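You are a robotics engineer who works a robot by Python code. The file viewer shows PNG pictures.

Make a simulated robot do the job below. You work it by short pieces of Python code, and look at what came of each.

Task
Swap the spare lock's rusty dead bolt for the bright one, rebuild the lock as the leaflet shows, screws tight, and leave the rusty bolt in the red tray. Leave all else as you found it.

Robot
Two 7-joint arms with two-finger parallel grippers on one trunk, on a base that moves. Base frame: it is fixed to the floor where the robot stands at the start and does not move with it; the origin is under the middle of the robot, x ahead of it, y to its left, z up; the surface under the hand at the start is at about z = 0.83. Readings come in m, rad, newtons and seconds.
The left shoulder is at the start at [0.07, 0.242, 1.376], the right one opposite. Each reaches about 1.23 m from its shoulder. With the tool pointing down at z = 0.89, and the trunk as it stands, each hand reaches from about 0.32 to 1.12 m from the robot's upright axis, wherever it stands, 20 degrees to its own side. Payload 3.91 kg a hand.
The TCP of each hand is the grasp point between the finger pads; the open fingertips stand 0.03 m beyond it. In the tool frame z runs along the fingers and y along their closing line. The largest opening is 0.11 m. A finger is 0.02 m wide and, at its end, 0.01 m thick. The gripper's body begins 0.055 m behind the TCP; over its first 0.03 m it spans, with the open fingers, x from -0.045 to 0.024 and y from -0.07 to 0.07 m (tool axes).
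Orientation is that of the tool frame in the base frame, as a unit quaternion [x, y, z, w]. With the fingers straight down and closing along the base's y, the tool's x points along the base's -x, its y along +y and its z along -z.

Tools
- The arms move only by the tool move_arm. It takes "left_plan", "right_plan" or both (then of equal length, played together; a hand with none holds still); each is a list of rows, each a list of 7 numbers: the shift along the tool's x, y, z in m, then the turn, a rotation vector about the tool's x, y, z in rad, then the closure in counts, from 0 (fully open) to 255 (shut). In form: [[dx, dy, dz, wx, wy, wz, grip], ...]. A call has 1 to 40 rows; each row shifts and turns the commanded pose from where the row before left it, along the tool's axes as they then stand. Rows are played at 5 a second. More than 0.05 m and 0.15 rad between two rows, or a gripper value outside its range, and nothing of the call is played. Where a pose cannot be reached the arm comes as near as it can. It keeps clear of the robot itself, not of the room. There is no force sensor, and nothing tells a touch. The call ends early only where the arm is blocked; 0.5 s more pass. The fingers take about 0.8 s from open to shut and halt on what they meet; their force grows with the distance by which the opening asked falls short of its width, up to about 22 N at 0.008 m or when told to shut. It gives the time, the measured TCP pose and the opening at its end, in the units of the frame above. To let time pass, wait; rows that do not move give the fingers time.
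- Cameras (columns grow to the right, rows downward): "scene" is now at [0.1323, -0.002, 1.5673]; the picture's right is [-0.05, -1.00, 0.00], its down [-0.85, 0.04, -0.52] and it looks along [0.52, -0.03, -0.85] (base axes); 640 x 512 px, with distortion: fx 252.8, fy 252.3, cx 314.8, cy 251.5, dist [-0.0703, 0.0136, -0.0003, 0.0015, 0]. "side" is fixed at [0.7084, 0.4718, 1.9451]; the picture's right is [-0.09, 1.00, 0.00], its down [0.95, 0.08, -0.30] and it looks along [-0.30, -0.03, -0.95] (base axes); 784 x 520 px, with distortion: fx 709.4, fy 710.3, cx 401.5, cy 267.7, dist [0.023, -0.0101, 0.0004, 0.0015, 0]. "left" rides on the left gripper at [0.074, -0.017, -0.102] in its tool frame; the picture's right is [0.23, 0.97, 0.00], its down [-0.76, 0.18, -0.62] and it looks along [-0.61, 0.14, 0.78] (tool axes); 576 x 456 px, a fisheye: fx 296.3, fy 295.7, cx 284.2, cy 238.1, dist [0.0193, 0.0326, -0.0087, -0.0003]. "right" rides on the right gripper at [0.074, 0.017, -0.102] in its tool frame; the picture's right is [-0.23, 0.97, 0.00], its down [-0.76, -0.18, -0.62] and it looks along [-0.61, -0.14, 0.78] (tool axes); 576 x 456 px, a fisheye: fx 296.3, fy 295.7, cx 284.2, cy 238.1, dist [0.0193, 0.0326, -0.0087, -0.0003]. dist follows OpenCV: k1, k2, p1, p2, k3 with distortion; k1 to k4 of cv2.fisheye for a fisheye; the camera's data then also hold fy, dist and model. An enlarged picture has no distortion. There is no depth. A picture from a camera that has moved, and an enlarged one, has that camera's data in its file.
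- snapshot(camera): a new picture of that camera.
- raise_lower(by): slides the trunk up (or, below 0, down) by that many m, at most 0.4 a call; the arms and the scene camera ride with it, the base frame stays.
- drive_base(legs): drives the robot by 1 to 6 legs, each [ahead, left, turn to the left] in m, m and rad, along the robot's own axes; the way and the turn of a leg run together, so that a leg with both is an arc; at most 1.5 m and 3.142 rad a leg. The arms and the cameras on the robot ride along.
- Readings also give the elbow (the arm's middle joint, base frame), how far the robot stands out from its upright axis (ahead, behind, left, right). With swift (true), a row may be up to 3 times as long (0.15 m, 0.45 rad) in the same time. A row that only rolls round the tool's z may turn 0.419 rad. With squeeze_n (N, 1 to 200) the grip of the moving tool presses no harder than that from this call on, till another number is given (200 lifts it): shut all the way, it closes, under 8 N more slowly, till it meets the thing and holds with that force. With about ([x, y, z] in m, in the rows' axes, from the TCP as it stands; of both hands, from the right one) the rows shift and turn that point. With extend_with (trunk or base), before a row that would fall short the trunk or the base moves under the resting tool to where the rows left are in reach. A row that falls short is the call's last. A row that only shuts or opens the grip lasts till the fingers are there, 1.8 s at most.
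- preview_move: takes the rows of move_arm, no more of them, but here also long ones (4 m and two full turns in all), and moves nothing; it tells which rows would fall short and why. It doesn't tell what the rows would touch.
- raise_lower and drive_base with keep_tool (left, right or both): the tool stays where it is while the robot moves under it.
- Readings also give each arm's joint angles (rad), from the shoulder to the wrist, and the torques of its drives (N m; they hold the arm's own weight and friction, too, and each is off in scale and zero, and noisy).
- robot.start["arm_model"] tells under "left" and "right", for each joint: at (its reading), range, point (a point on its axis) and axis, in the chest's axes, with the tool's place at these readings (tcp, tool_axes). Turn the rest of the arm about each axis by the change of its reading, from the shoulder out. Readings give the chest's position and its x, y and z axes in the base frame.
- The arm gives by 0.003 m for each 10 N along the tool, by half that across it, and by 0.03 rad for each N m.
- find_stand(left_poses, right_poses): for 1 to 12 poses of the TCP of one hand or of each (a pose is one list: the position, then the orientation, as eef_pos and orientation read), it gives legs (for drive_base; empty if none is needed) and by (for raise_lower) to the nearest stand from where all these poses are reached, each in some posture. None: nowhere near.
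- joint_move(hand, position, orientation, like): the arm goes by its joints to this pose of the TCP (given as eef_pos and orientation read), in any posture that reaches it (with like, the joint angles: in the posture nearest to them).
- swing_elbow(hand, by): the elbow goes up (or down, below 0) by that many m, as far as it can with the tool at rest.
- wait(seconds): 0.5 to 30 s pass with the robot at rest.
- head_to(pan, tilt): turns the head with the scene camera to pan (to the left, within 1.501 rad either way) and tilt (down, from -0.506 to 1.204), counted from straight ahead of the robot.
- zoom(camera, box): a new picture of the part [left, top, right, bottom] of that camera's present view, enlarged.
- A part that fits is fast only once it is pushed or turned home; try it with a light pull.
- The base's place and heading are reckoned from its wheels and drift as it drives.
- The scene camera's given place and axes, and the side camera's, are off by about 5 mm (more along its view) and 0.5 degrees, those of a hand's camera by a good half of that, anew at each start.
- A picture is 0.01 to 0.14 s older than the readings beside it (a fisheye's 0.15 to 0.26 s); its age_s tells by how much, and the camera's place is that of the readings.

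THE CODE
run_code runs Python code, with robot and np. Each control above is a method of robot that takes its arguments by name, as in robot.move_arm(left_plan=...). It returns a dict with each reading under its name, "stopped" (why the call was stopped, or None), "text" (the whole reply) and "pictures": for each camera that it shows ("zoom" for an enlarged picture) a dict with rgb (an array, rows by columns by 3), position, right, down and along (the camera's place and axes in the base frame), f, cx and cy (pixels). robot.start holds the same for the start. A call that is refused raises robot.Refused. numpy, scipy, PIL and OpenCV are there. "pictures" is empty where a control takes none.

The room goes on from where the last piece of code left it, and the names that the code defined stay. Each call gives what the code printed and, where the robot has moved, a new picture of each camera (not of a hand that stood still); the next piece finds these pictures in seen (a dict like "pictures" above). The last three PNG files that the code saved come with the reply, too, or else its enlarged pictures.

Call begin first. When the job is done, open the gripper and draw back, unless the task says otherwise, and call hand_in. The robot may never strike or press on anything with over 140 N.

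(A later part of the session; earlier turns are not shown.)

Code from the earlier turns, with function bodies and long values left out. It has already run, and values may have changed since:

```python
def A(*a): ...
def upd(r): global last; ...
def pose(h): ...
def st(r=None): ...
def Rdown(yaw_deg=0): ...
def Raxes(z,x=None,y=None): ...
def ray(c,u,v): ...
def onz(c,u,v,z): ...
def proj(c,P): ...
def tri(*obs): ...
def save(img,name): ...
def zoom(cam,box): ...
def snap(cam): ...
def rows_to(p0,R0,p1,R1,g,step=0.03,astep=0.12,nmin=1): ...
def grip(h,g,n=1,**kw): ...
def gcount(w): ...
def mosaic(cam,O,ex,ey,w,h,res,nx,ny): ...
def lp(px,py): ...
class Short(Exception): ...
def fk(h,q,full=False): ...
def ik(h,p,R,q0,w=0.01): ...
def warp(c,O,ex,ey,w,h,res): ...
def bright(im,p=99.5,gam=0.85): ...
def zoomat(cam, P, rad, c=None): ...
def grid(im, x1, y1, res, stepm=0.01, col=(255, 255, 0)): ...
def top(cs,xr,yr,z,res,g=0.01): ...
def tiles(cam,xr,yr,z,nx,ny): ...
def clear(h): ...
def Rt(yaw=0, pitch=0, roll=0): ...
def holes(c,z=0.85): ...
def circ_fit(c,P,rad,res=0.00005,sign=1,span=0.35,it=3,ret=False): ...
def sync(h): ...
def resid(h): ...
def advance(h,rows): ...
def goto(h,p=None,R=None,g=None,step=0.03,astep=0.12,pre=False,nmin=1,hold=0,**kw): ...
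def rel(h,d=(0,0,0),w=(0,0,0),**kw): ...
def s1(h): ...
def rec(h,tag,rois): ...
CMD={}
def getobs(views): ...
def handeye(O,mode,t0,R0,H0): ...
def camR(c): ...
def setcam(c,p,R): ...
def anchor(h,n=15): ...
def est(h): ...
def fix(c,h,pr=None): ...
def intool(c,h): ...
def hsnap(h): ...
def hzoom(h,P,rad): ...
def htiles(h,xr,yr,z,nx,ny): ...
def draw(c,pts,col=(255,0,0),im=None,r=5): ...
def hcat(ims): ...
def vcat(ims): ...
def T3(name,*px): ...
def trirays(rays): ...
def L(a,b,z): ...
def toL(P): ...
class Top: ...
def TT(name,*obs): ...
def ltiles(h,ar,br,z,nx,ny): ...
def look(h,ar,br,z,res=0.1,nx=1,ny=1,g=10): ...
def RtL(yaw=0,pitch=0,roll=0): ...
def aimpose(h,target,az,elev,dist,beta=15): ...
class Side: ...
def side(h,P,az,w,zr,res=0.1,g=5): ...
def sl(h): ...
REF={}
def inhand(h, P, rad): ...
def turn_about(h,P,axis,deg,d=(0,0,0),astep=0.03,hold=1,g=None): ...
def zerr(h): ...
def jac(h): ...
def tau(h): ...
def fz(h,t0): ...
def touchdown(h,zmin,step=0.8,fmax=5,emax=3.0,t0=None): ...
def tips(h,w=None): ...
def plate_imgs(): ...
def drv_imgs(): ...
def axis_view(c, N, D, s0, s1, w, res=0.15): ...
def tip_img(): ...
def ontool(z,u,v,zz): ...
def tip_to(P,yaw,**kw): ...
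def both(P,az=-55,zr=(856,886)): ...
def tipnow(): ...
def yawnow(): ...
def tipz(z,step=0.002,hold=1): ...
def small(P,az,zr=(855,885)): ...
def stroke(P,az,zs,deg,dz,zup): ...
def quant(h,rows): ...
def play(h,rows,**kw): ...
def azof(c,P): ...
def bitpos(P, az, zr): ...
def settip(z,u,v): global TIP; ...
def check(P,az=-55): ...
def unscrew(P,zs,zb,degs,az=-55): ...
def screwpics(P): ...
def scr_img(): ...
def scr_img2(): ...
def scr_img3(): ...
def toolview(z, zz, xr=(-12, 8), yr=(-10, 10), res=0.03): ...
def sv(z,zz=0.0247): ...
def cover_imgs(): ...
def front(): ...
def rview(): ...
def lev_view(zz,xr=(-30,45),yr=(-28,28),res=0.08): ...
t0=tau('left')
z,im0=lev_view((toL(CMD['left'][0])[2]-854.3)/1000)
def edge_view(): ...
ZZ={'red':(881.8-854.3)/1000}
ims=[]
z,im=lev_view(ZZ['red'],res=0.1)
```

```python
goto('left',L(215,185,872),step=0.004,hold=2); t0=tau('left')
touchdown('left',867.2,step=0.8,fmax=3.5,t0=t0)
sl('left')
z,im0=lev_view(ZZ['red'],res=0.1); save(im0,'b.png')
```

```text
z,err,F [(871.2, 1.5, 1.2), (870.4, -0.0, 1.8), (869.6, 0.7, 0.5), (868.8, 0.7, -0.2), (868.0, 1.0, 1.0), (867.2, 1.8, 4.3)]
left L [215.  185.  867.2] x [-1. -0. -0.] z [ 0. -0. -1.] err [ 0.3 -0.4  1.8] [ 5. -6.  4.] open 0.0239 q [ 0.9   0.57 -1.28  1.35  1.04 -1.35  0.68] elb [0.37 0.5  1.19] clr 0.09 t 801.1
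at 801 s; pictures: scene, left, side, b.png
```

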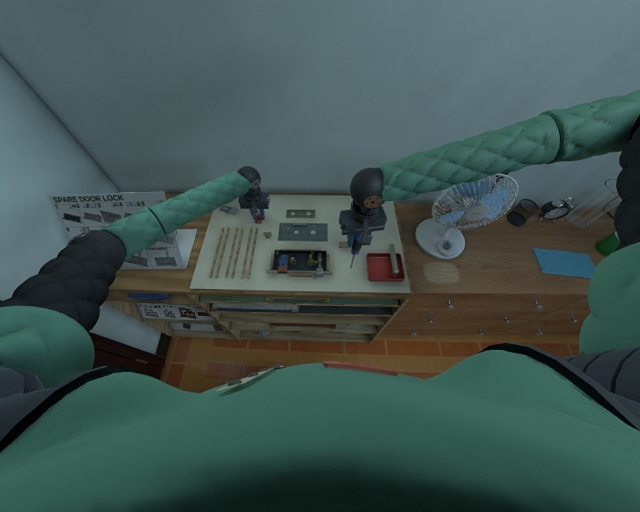

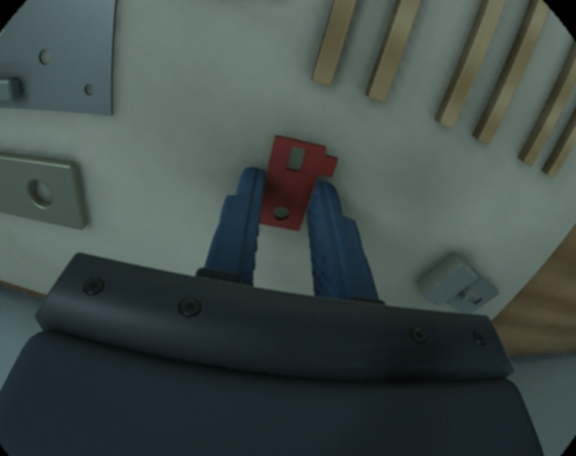

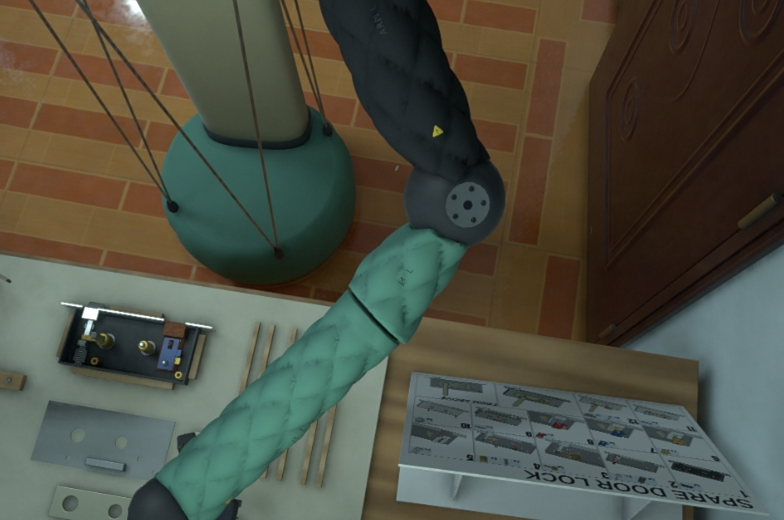

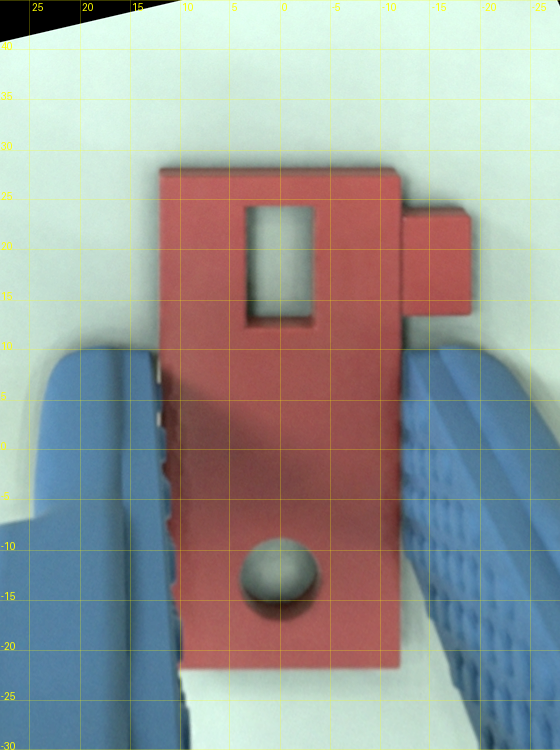

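```python
goto('left',L(215,185,868.3),hold=1)
REF['red_rest']=CMD['left']
grip('left',gcount(0.029),2)
z,im0=lev_view(ZZ['red'],res=0.1); REF['red_restpic']=z
goto('left',L(215,185,925),step=0.015)
goto('left',L(15,60.9,925),step=0.03)
goto('left',L(15,60.9,895),step=0.01,hold=2)
sl('left')
z,im=lev_view((895-851.2)/1000,res=0.1); save(hcat([im0,im]),'b.png'); save(bright(z['rgb']),'c.png')
```

```text
opening 0.0288
left L [ 15.   60.9 895. ] x [-1. -0. -0.] z [ 0. -0. -1.] err [ 0.9 -1.8  0.8] [ 4. -4.  4.] open 0.0289 q [ 0.78  0.63 -1.35  1.85  0.89 -1.48  1.1 ] elb [0.32 0.54 1.16] clr 0.20 t 807.5
at 808 s; pictures: scene, left, side, b.png, c.png
```

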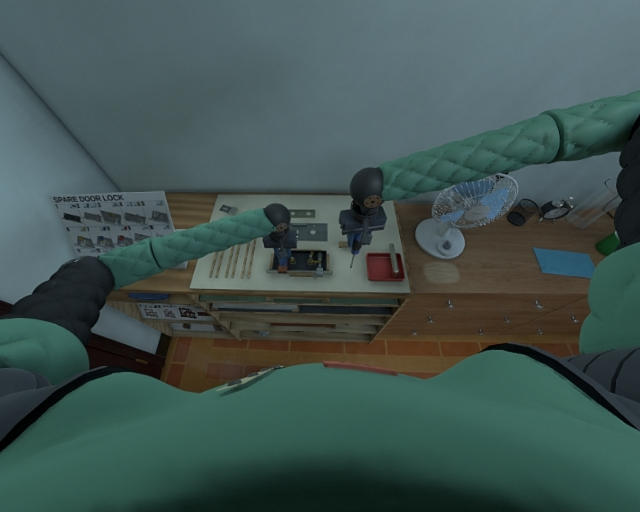

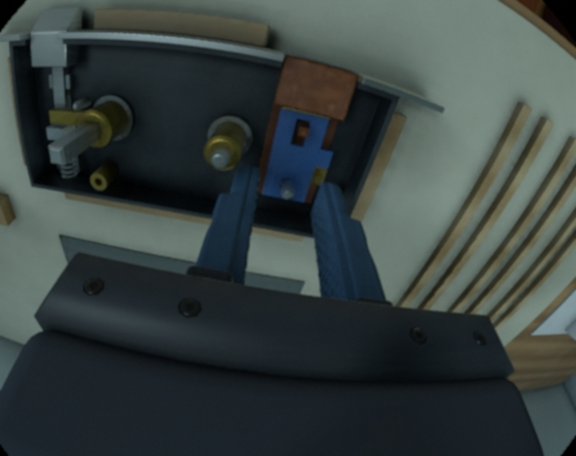

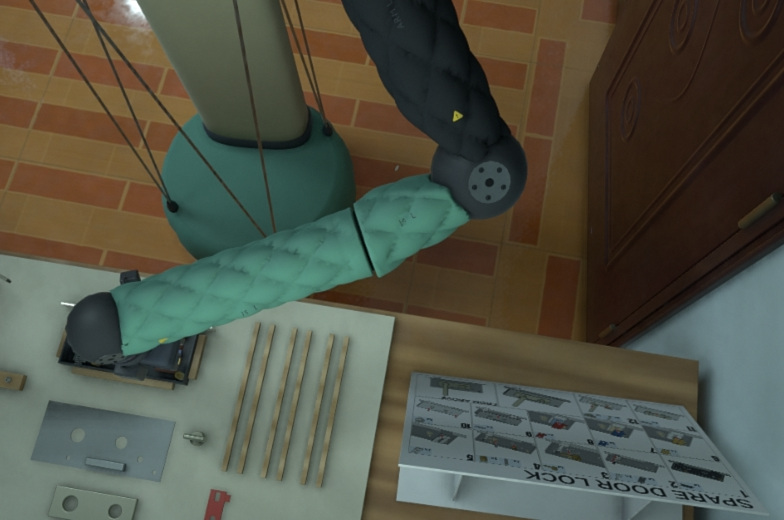

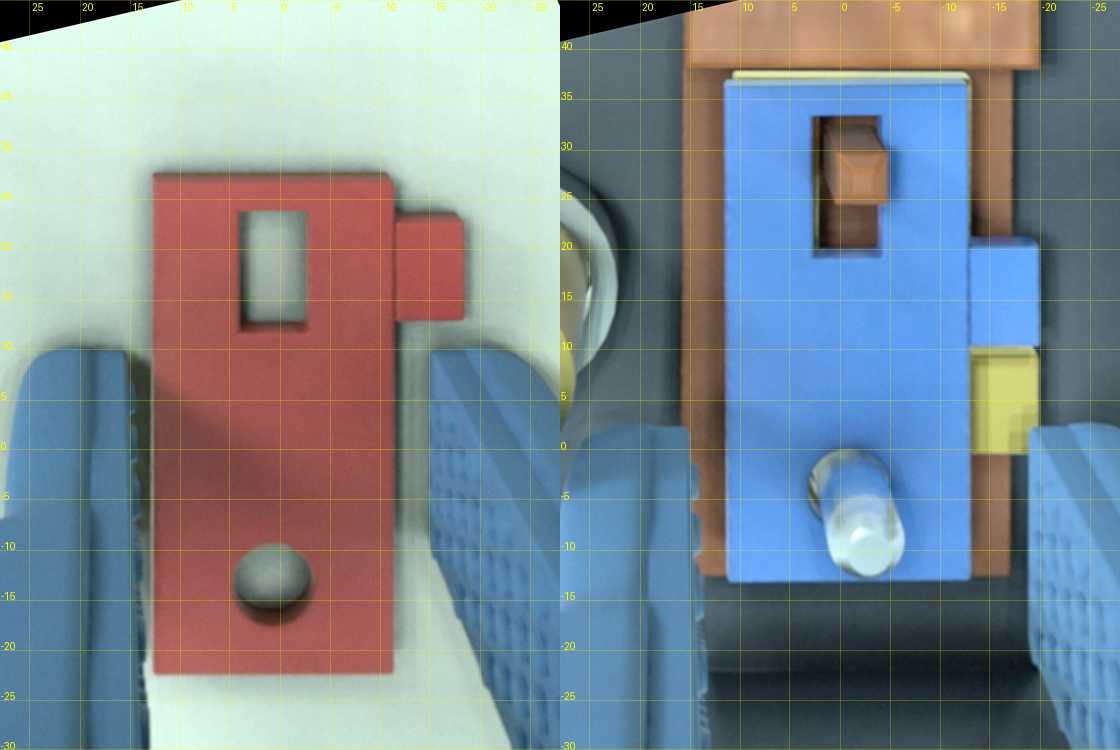

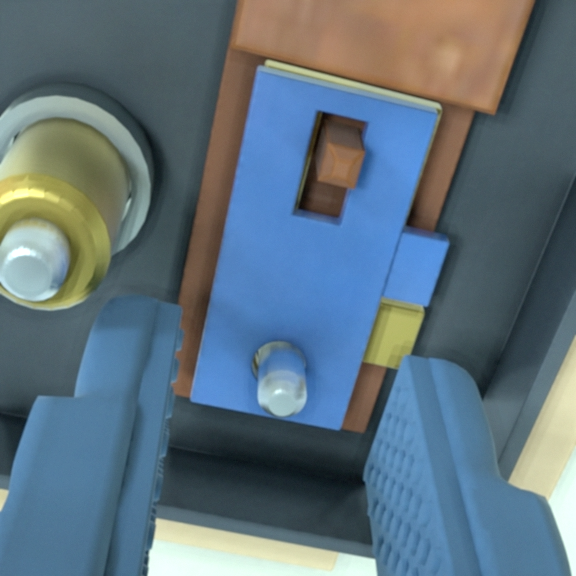

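```python
goto('left',L(16,61.5,884),step=0.004,hold=2); t0=tau('left')
z,im0=lev_view((884-851.2)/1000,res=0.1)
touchdown('left',879.1,step=1.2,fmax=4,t0=t0)
sl('left'); zc=toL(CMD['left'][0])[2]
z,im=lev_view((zc-851.2)/1000,res=0.1); save(hcat([im0,im]),'b.png')
```

```text
z,err,F [(882.8, 1.3, -1.1), (881.6, 0.1, -2.5), (880.4, -0.7, -0.2), (879.2, 0.1, -2.4)]
left L [ 16.   61.5 879.2] x [-1. -0. -0.] z [ 0. -0. -1.] err [-0.2  0.9  0.1] [ 4. -4.  4.] open 0.0289 q [ 0.78  0.63 -1.36  1.82  0.88 -1.45  1.09] elb [0.32 0.53 1.16] clr 0.20 t 810.9
at 811 s; pictures: scene, left, side, b.png
```

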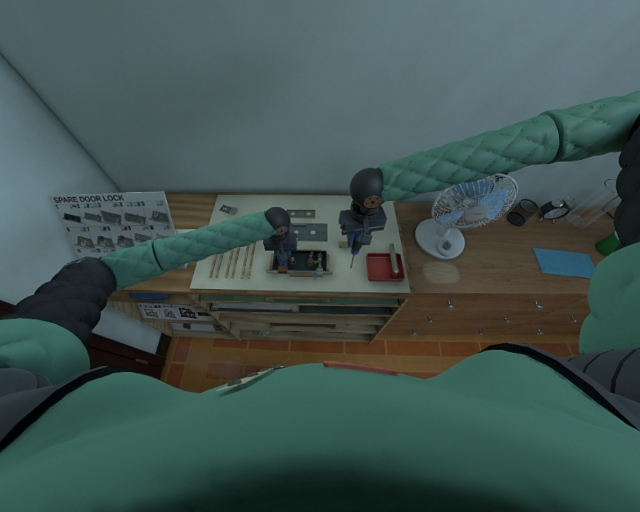

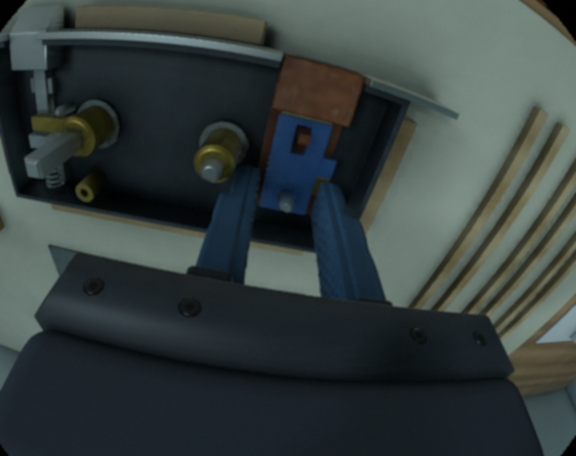

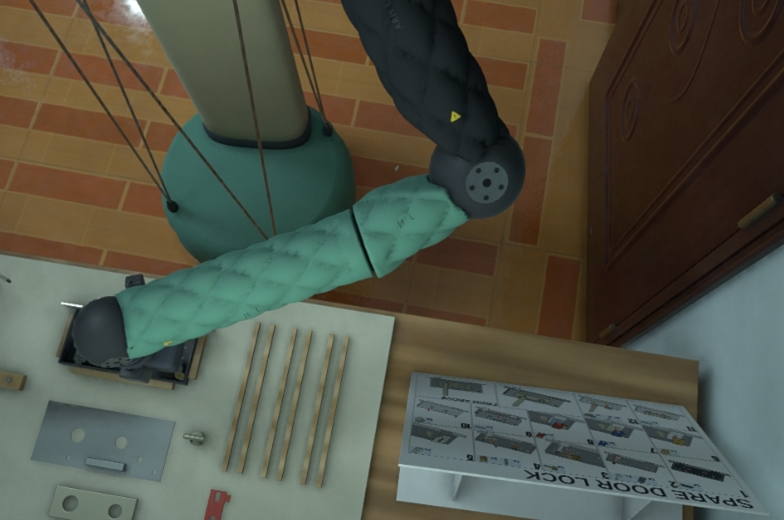

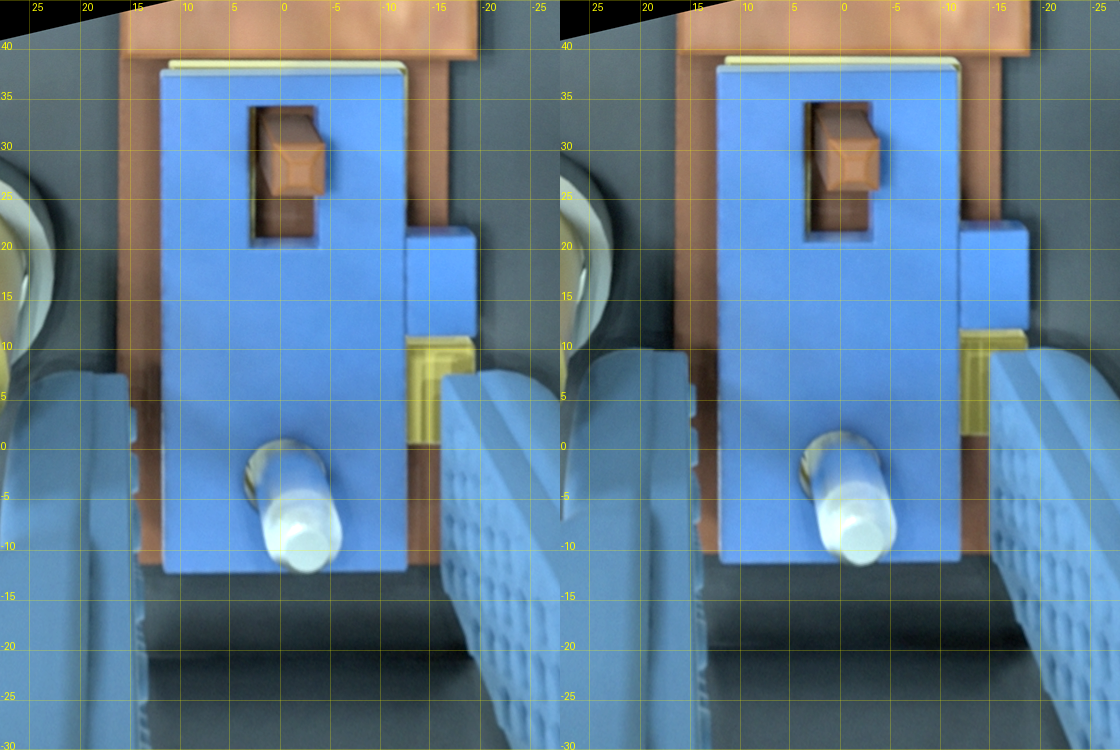

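```python
grip('left',255,2,squeeze_n=10)
ZZ['blue']=(879.2-851.2)/1000
z,im=lev_view(ZZ['blue'],res=0.12); REF['blue']=z; REF['blue_pose']=CMD['left']; ims=[im]
for zc in (884,890,897):
    goto('left',L(16,61.5,zc),step=0.002,hold=1)
    z,im=lev_view(ZZ['blue'],res=0.12); ims.append(im); REF['blue_%d'%zc]=z
    sl('left')
save(hcat(ims),'b.png')
```

```text
opening 0.0238
left L [ 16.   61.5 884. ] x [-1. -0. -0.] z [ 0. -0. -1.] err [ 0.4  0.3 -1. ] [ 7. -8.  4.] open 0.0237 q [ 0.78  0.63 -1.36  1.83  0.88 -1.46  1.1 ] elb [0.32 0.53 1.16] clr 0.20 t 813.1
left L [ 16.   61.5 890. ] x [-1. -0. -0.] z [ 0. -0. -1.] err [0.2 0.5 0.5] [ 5. -8.  4.] open 0.0237 q [ 0.78  0.63 -1.36  1.84  0.88 -1.47  1.1 ] elb [0.32 0.54 1.16] clr 0.20 t 814.0
left L [ 16.   61.5 897. ] x [-1. -0. -0.] z [ 0. -0. -1.] err [-0.2 -1.3  0.3] [ 7. -8.  4.] open 0.0237 q [ 0.79  0.64 -1.35  1.85  0.89 -1.48  1.1 ] elb [0.32 0.54 1.16] clr 0.21 t 815.2
at 815 s; pictures: scene, left, side, b.png
```

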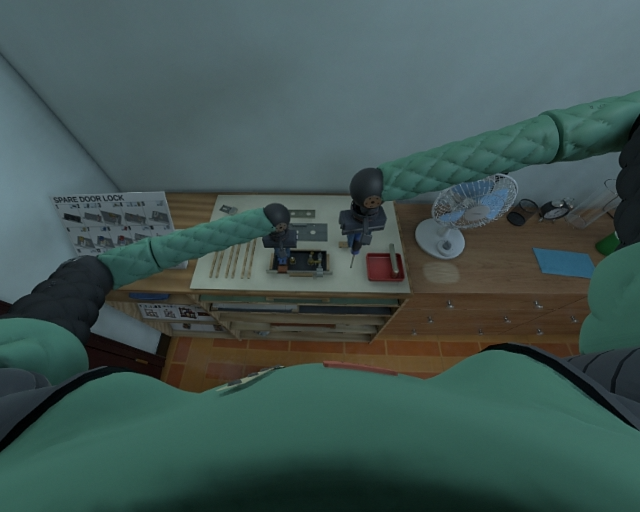

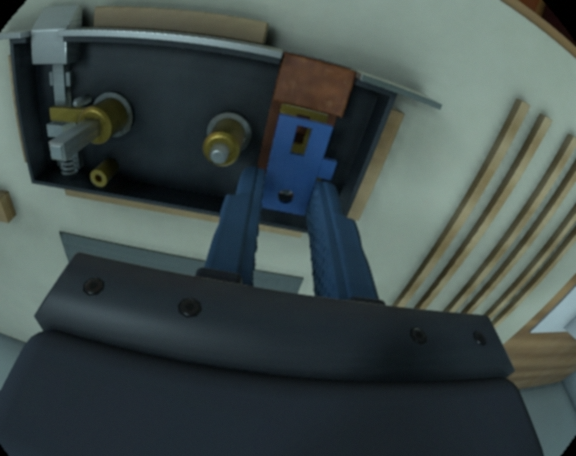

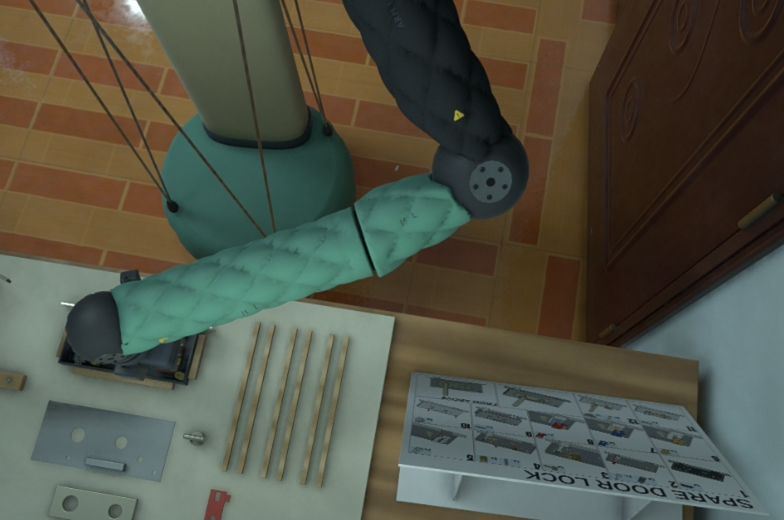

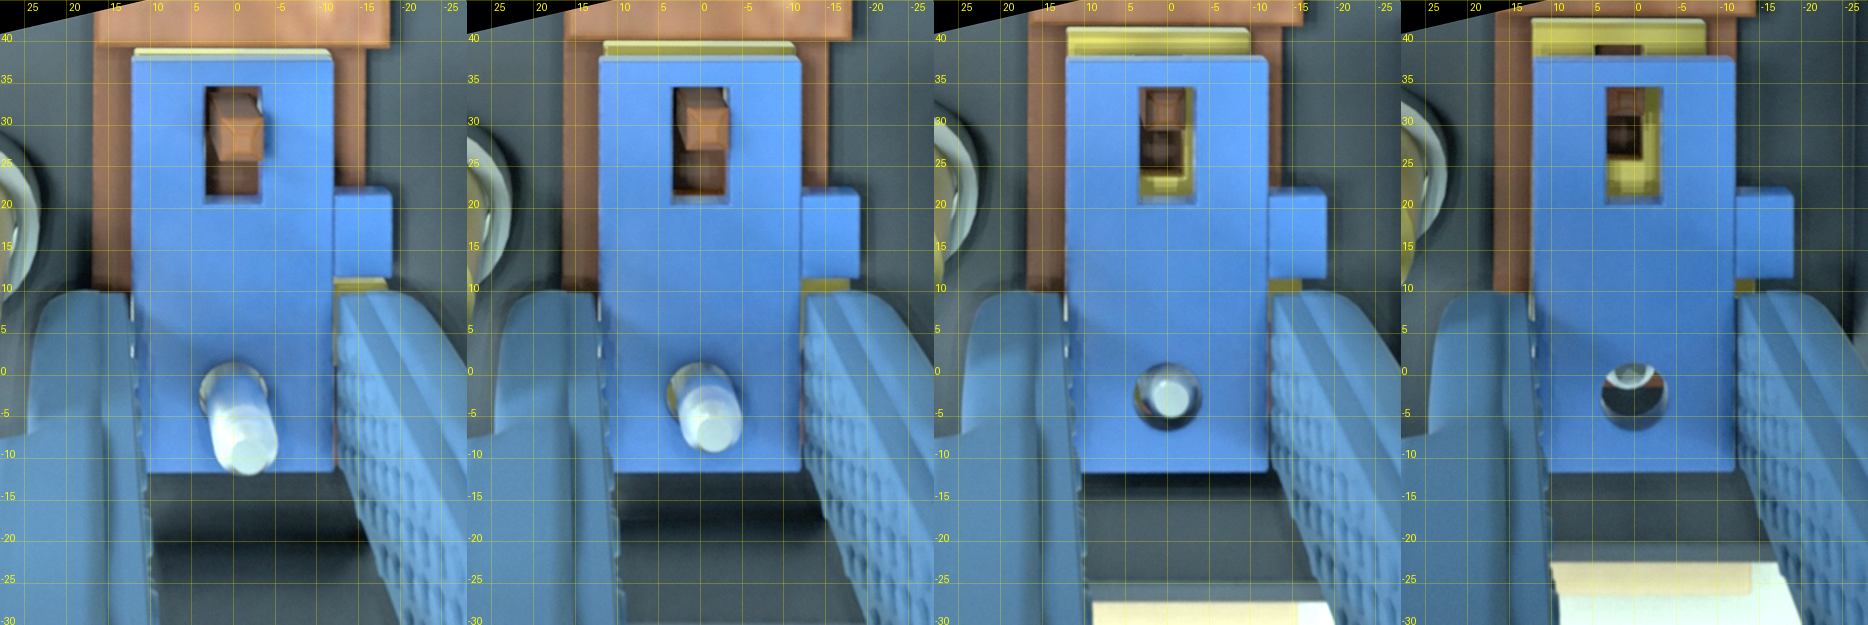

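```python
goto('left',L(16,61.5,920),step=0.01)
goto('left',L(78,150,920),step=0.02)
goto('left',L(78,150,872.5),step=0.008,hold=2); t0=tau('left')
touchdown('left',868.0,step=0.9,fmax=3.5,t0=t0)
sl('left')
z,im0=lev_view(ZZ['blue'],res=0.12); save(im0,'b.png')
```

```text
z,err,F [(871.6, -0.1, 0.4), (870.7, -0.2, 1.6), (869.8, 0.2, 0.6), (868.9, 1.1, 2.7), (868.0, 2.5, 4.2)]
left L [ 78. 150. 868.] x [-1. -0. -0.] z [ 0. -0. -1.] err [ 0.3 -0.4  2.5] [ 4. -4.  4.] open 0.0237 q [ 0.81  0.7  -1.33  1.7   0.95 -1.38  0.92] elb [0.31 0.56 1.18] clr 0.15 t 822.2
at 822 s; pictures: scene, left, side, b.png
```

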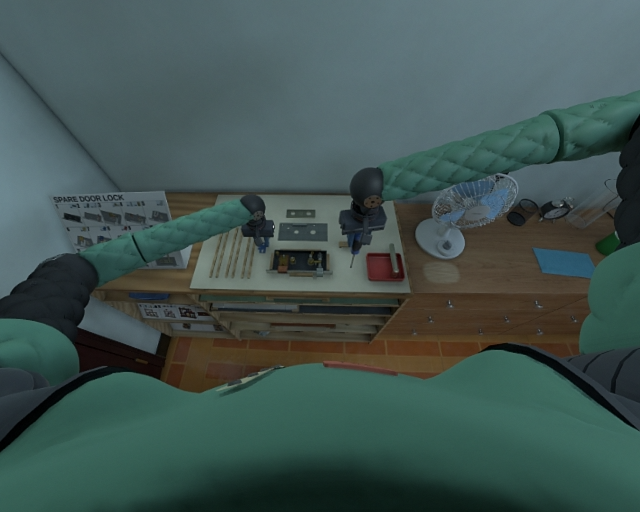

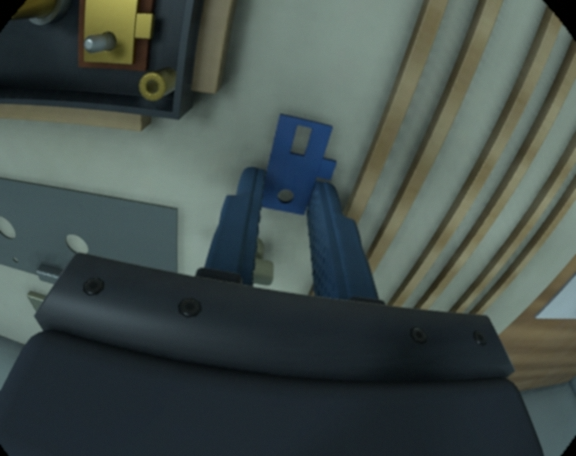

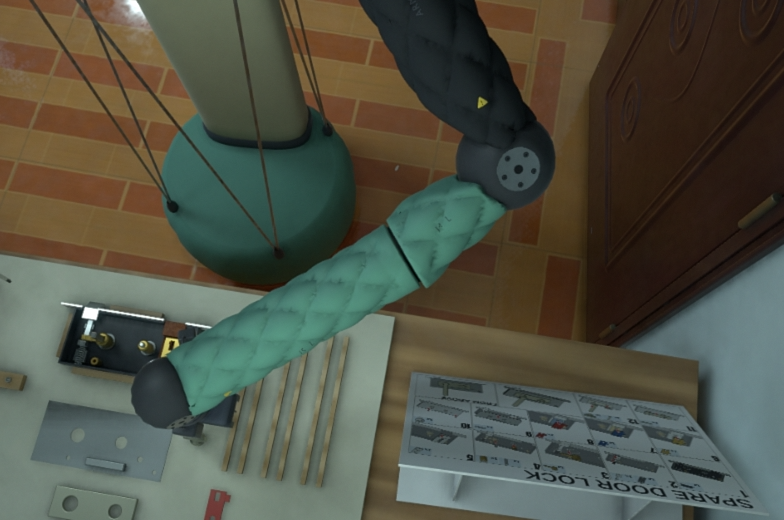

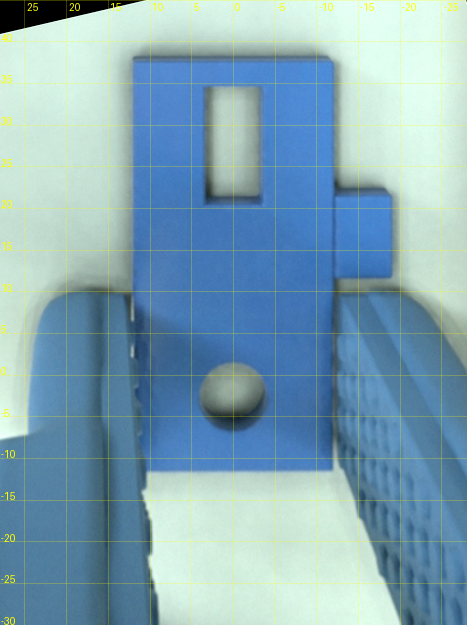

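```python
goto('left',L(78,150,869.1),hold=1)
REF['blue_rest']=CMD['left']
grip('left',gcount(0.029),2)
z,im0=lev_view(ZZ['blue'],res=0.12); REF['blue_restpic']=z
goto('left',L(78,150,920),step=0.015)
goto('left',L(14.5,64.8,920),g=gcount(0.0345),step=0.03)
goto('left',L(14.5,64.8,894),step=0.01,hold=2)
sl('left')
z,im=lev_view((894-848.2)/1000,res=0.1); save(hcat([im0,im]),'b.png'); save(bright(z['rgb']),'c.png')
```

```text
opening 0.0292
left L [ 14.5  64.8 894. ] x [-1. -0. -0.] z [ 0. -0. -1.] err [-0.6  0.3 -0.8] [4. 2. 4.] open 0.0339 q [ 0.79  0.64 -1.36  1.85  0.9  -1.48  1.1 ] elb [0.32 0.54 1.17] clr 0.21 t 827.9
at 828 s; pictures: scene, left, side, b.png, c.png
```

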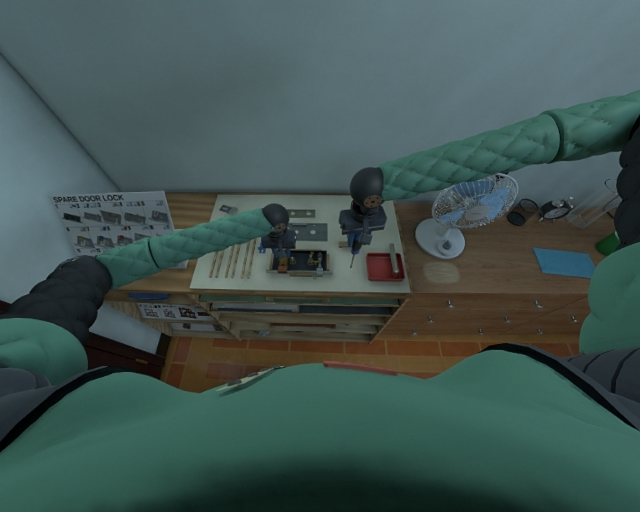

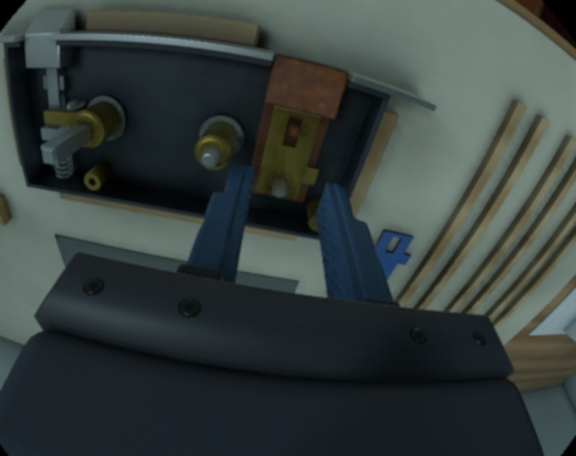

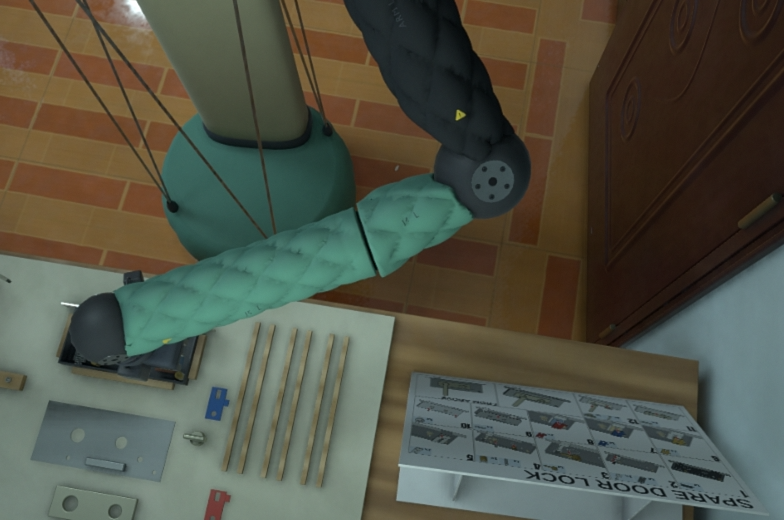

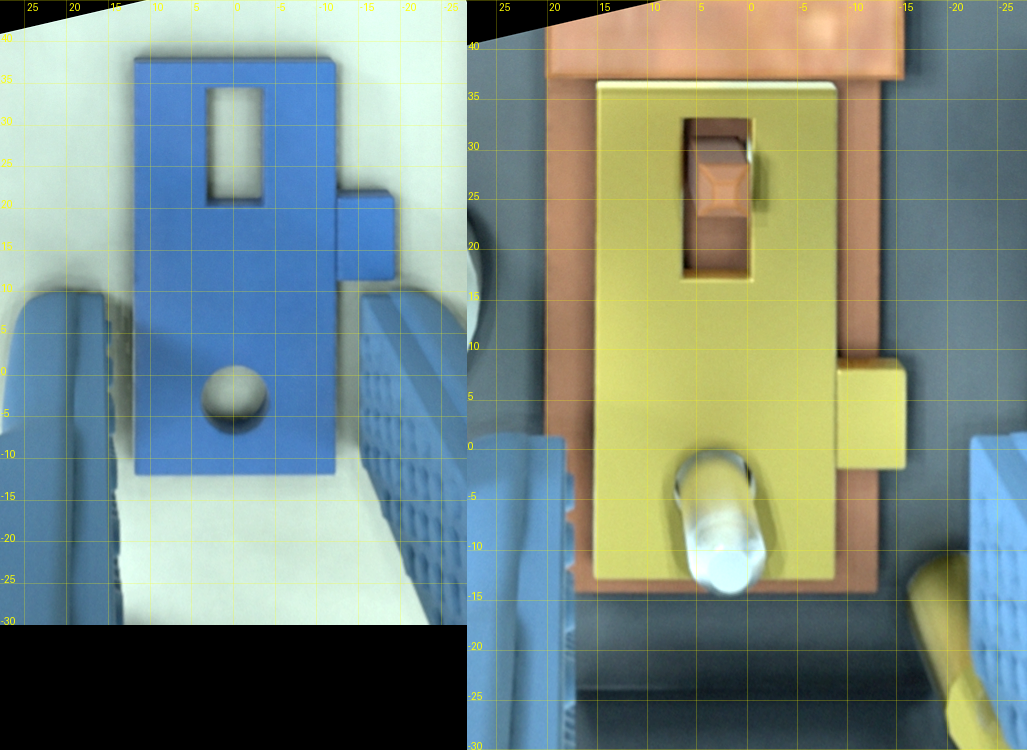

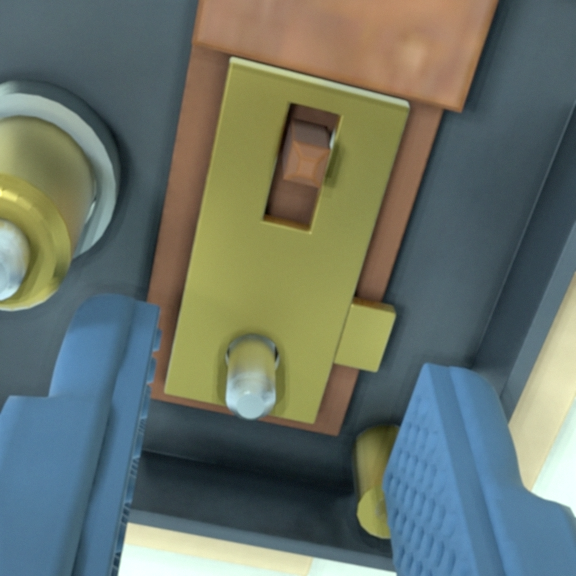

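```python
goto('left',L(14.5,64.9,891),step=0.004,hold=1); t0=tau('left')
touchdown('left',876.0,step=1.5,fmax=4.5,t0=t0)
sl('left'); zc=toL(CMD['left'][0])[2]
z,im=lev_view((zc-848.2)/1000,res=0.1); save(im,'b.png'); save(bright(z['rgb']),'c.png')
```

```text
z,err,F [(889.5, 0.5, 0.4), (888.0, 0.3, 0.2), (886.5, 0.9, 1.8), (885.0, 0.7, -0.3), (883.5, 1.5, 0.9), (882.0, 0.8, 1.1), (880.5, 0.6, -0.8), (879.0, 0.4, -0.1), (877.5, -1.3, 0.4), (876.0, 0.7, 0.3)]
left L [ 14.5  64.9 876. ] x [-1. -0. -0.] z [ 0. -0. -1.] err [0.2 0.3 0.7] [4. 2. 4.] open 0.0339 q [ 0.77  0.63 -1.36  1.82  0.88 -1.45  1.09] elb [0.32 0.53 1.15] clr 0.20 t 834.2
at 834 s; pictures: scene, left, side, b.png, c.png
```

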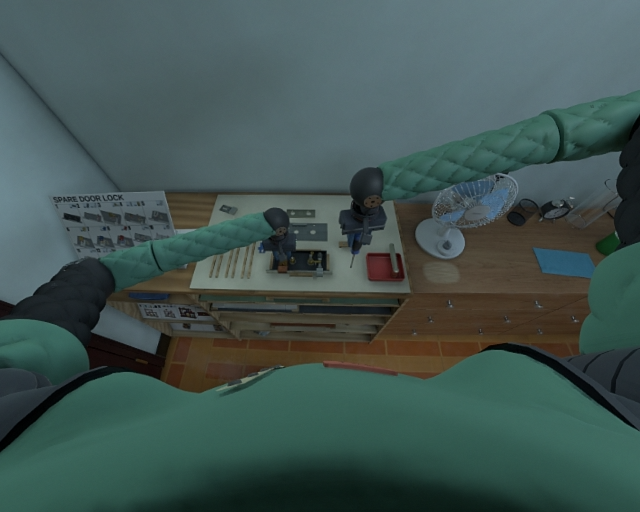

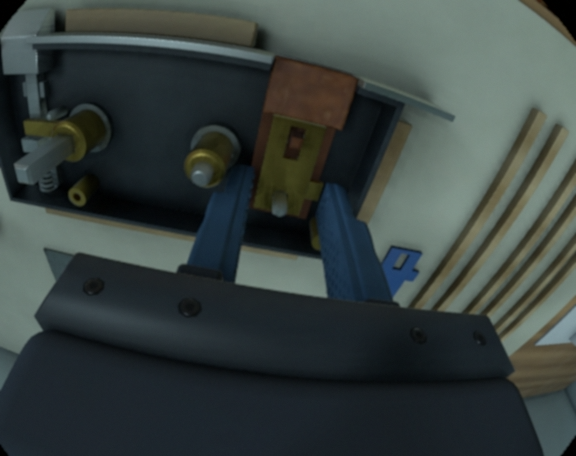

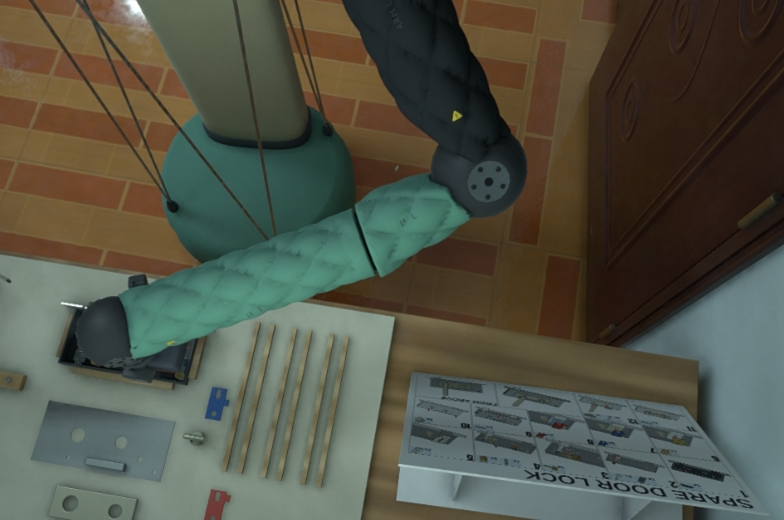

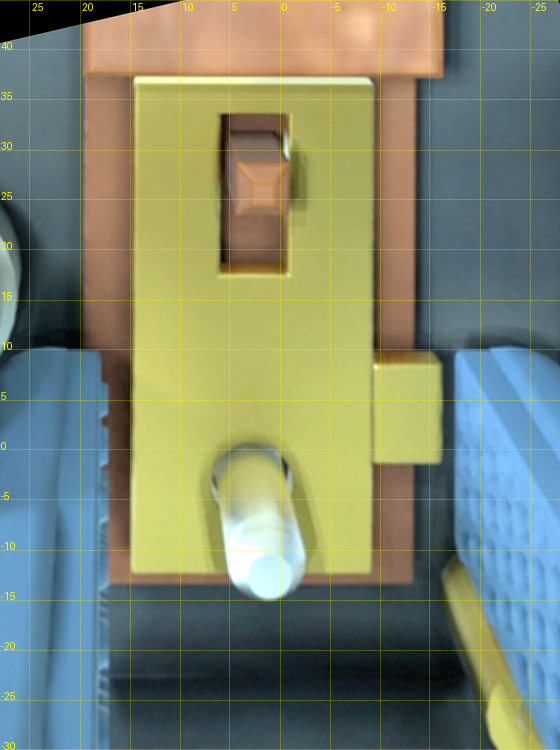

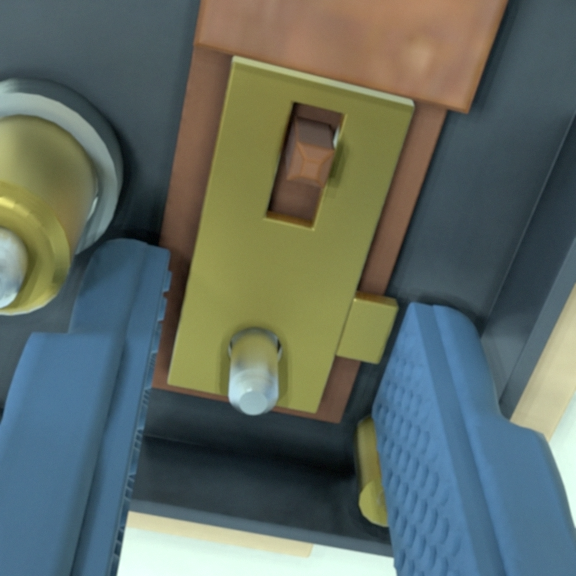

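```python
goto('left',L(14.5,65.5,876),hold=1)
grip('left',255,2,squeeze_n=10)
ZZ['yel']=(876-848.2)/1000
z,im=lev_view(ZZ['yel'],res=0.12); REF['yel']=z; REF['yel_pose']=CMD['left']; ims=[im]
for zc in (882,890,897):
    goto('left',L(14.5,65.5,zc),step=0.002,hold=1)
    z,im=lev_view(ZZ['yel'],res=0.12); ims.append(im); REF['yel_%d'%zc]=z
    sl('left')
save(hcat(ims),'b.png')
```

```text
opening 0.0303
left L [ 14.5  65.5 882. ] x [-1. -0. -0.] z [ 0. -0. -1.] err [ 1.2 -1.4 -0.2] [-5. -8.  2.] open 0.0303 q [ 0.77  0.64 -1.36  1.84  0.88 -1.45  1.09] elb [0.31 0.54 1.16] clr 0.20 t 836.7
left L [ 14.5  65.5 890. ] x [-1. -0. -0.] z [ 0. -0. -1.] err [-0.2 -0.7 -0.4] [-5. -8.  2.] open 0.0303 q [ 0.78  0.64 -1.35  1.85  0.88 -1.46  1.09] elb [0.31 0.54 1.16] clr 0.21 t 837.9
left L [ 14.5  65.5 897. ] x [-1. -0. -0.] z [ 0. -0. -1.] err [-0.2 -0.6 -0.6] [-3. -8.  2.] open 0.0303 q [ 0.78  0.65 -1.35  1.86  0.89 -1.47  1.1 ] elb [0.32 0.54 1.16] clr 0.21 t 839.0
at 839 s; pictures: scene, left, side, b.png
```

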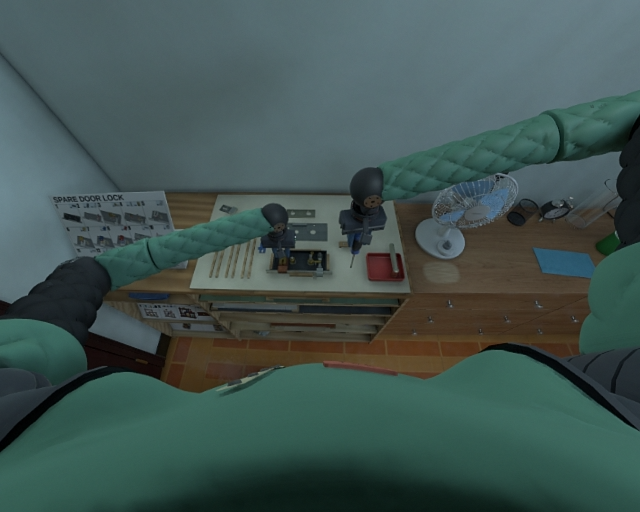

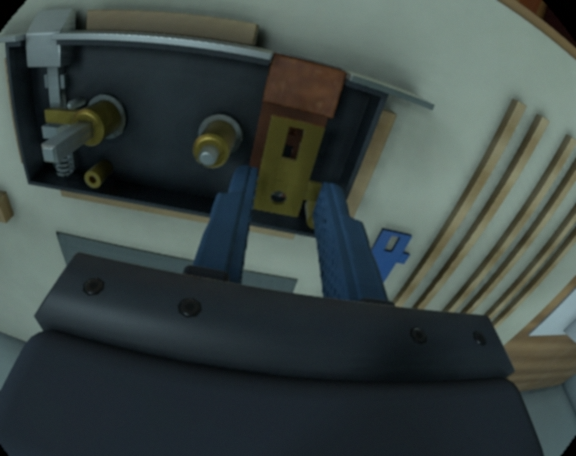

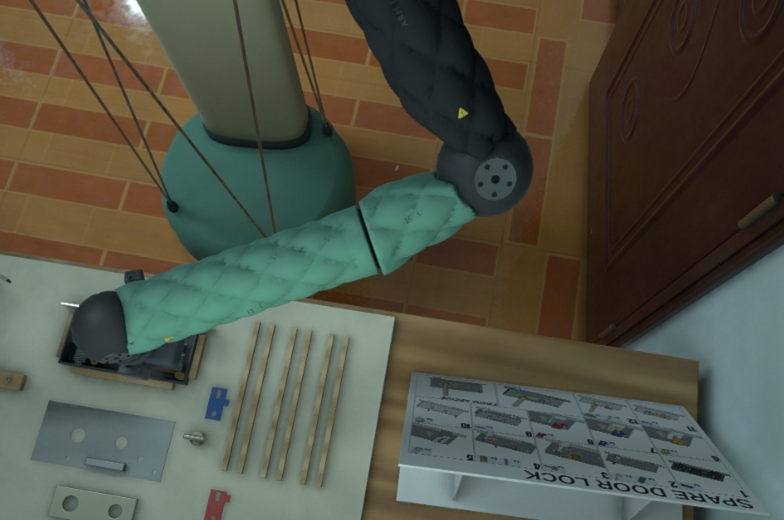

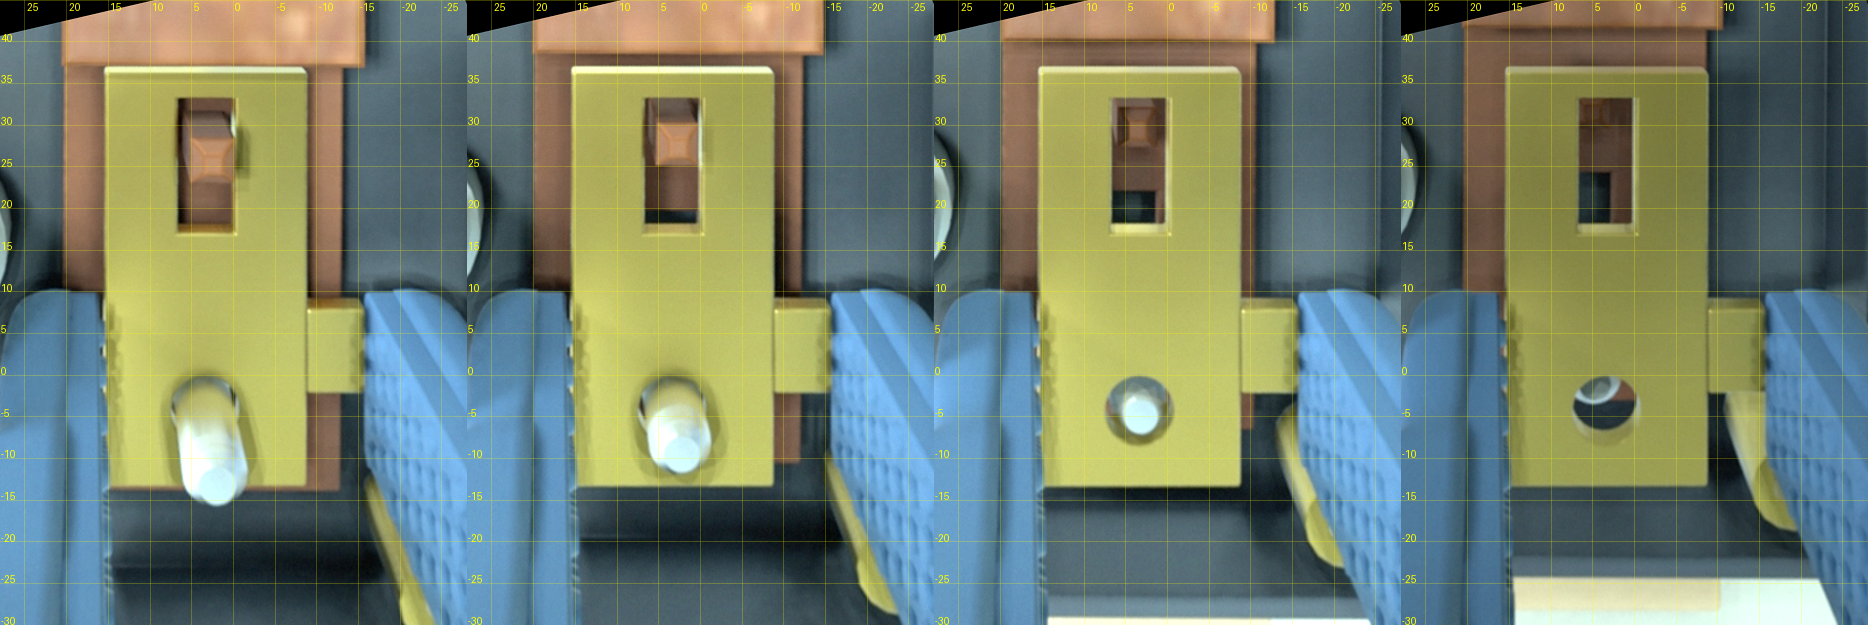

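```python
goto('left',L(14.5,65.5,920),step=0.01)
goto('left',L(12,149,920),step=0.02)
goto('left',L(12,149,872.5),step=0.008,hold=2); t0=tau('left')
touchdown('left',868.0,step=0.9,fmax=3.5,t0=t0)
sl('left')
z,im0=lev_view(ZZ['yel'],res=0.12)
goto('left',L(12,149,869.1),hold=1)
REF['yel_rest']=CMD['left']
grip('left',gcount(0.036),2)
z,im1=lev_view(ZZ['yel'],res=0.12); REF['yel_restpic']=z
goto('left',L(12,149,920),step=0.015)
goto('left',L(-27,61.1,920),g=gcount(0.040),step=0.03)
goto('left',L(-27,61.1,900),step=0.01,hold=2)
sl('left')
def bolt_view(zz,res=0.12,xr=(-62,30),yr=(-32,32)):
    zs=[inhand('left',A(x,0,zz),0.036) for x in (0.0,-0.035)]
    out=None
    for z in zs[::-1]:
        im,m=warp(z,A(xr[1]/1000,yr[0]/1000,zz),A(0,1,0),A(-1,0,0),(yr[1]-yr[0])/1000,(xr[1]-xr[0])/1000,res/1000)
        if out is None: out=np.zeros_like(im)
        out[m]=im[m]
    return zs,grid(bright(out),xr[1]/1000,-yr[0]/1000,res/1000,0.005)
zs,im=bolt_view((900-855.2)/1000); zs,im2=bolt_view((900-845.1)/1000)
save(hcat([im0,im1]),'a.png'); save(hcat([im,im2]),'b.png')
```

```text
z,err,F [(871.6, 0.4, 0.7), (870.7, -0.2, 1.3), (869.8, -0.1, 0.3), (868.9, 0.8, 1.4)]
left L [ 12.  149.  868.9] x [-1. -0. -0.] z [ 0. -0. -1.] err [ 0.5 -1.8  0.8] [-5. -8.  2.] open 0.0303 q [ 0.76  0.76 -1.34  1.84  0.91 -1.38  1.  ] elb [0.28 0.59 1.18] clr 0.18 t 845.6
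opening 0.0357
left L [-27.   61.1 900. ] x [-1. -0. -0.] z [ 0. -0. -1.] err [ 0.6 -0.9  0.1] [-4. -2.  2.] open 0.04 q [ 0.76  0.67 -1.37  1.94  0.87 -1.48  1.16] elb [0.3  0.55 1.16] clr 0.22 t 851.6
at 852 s; pictures: scene, left, side, a.png, b.png
```

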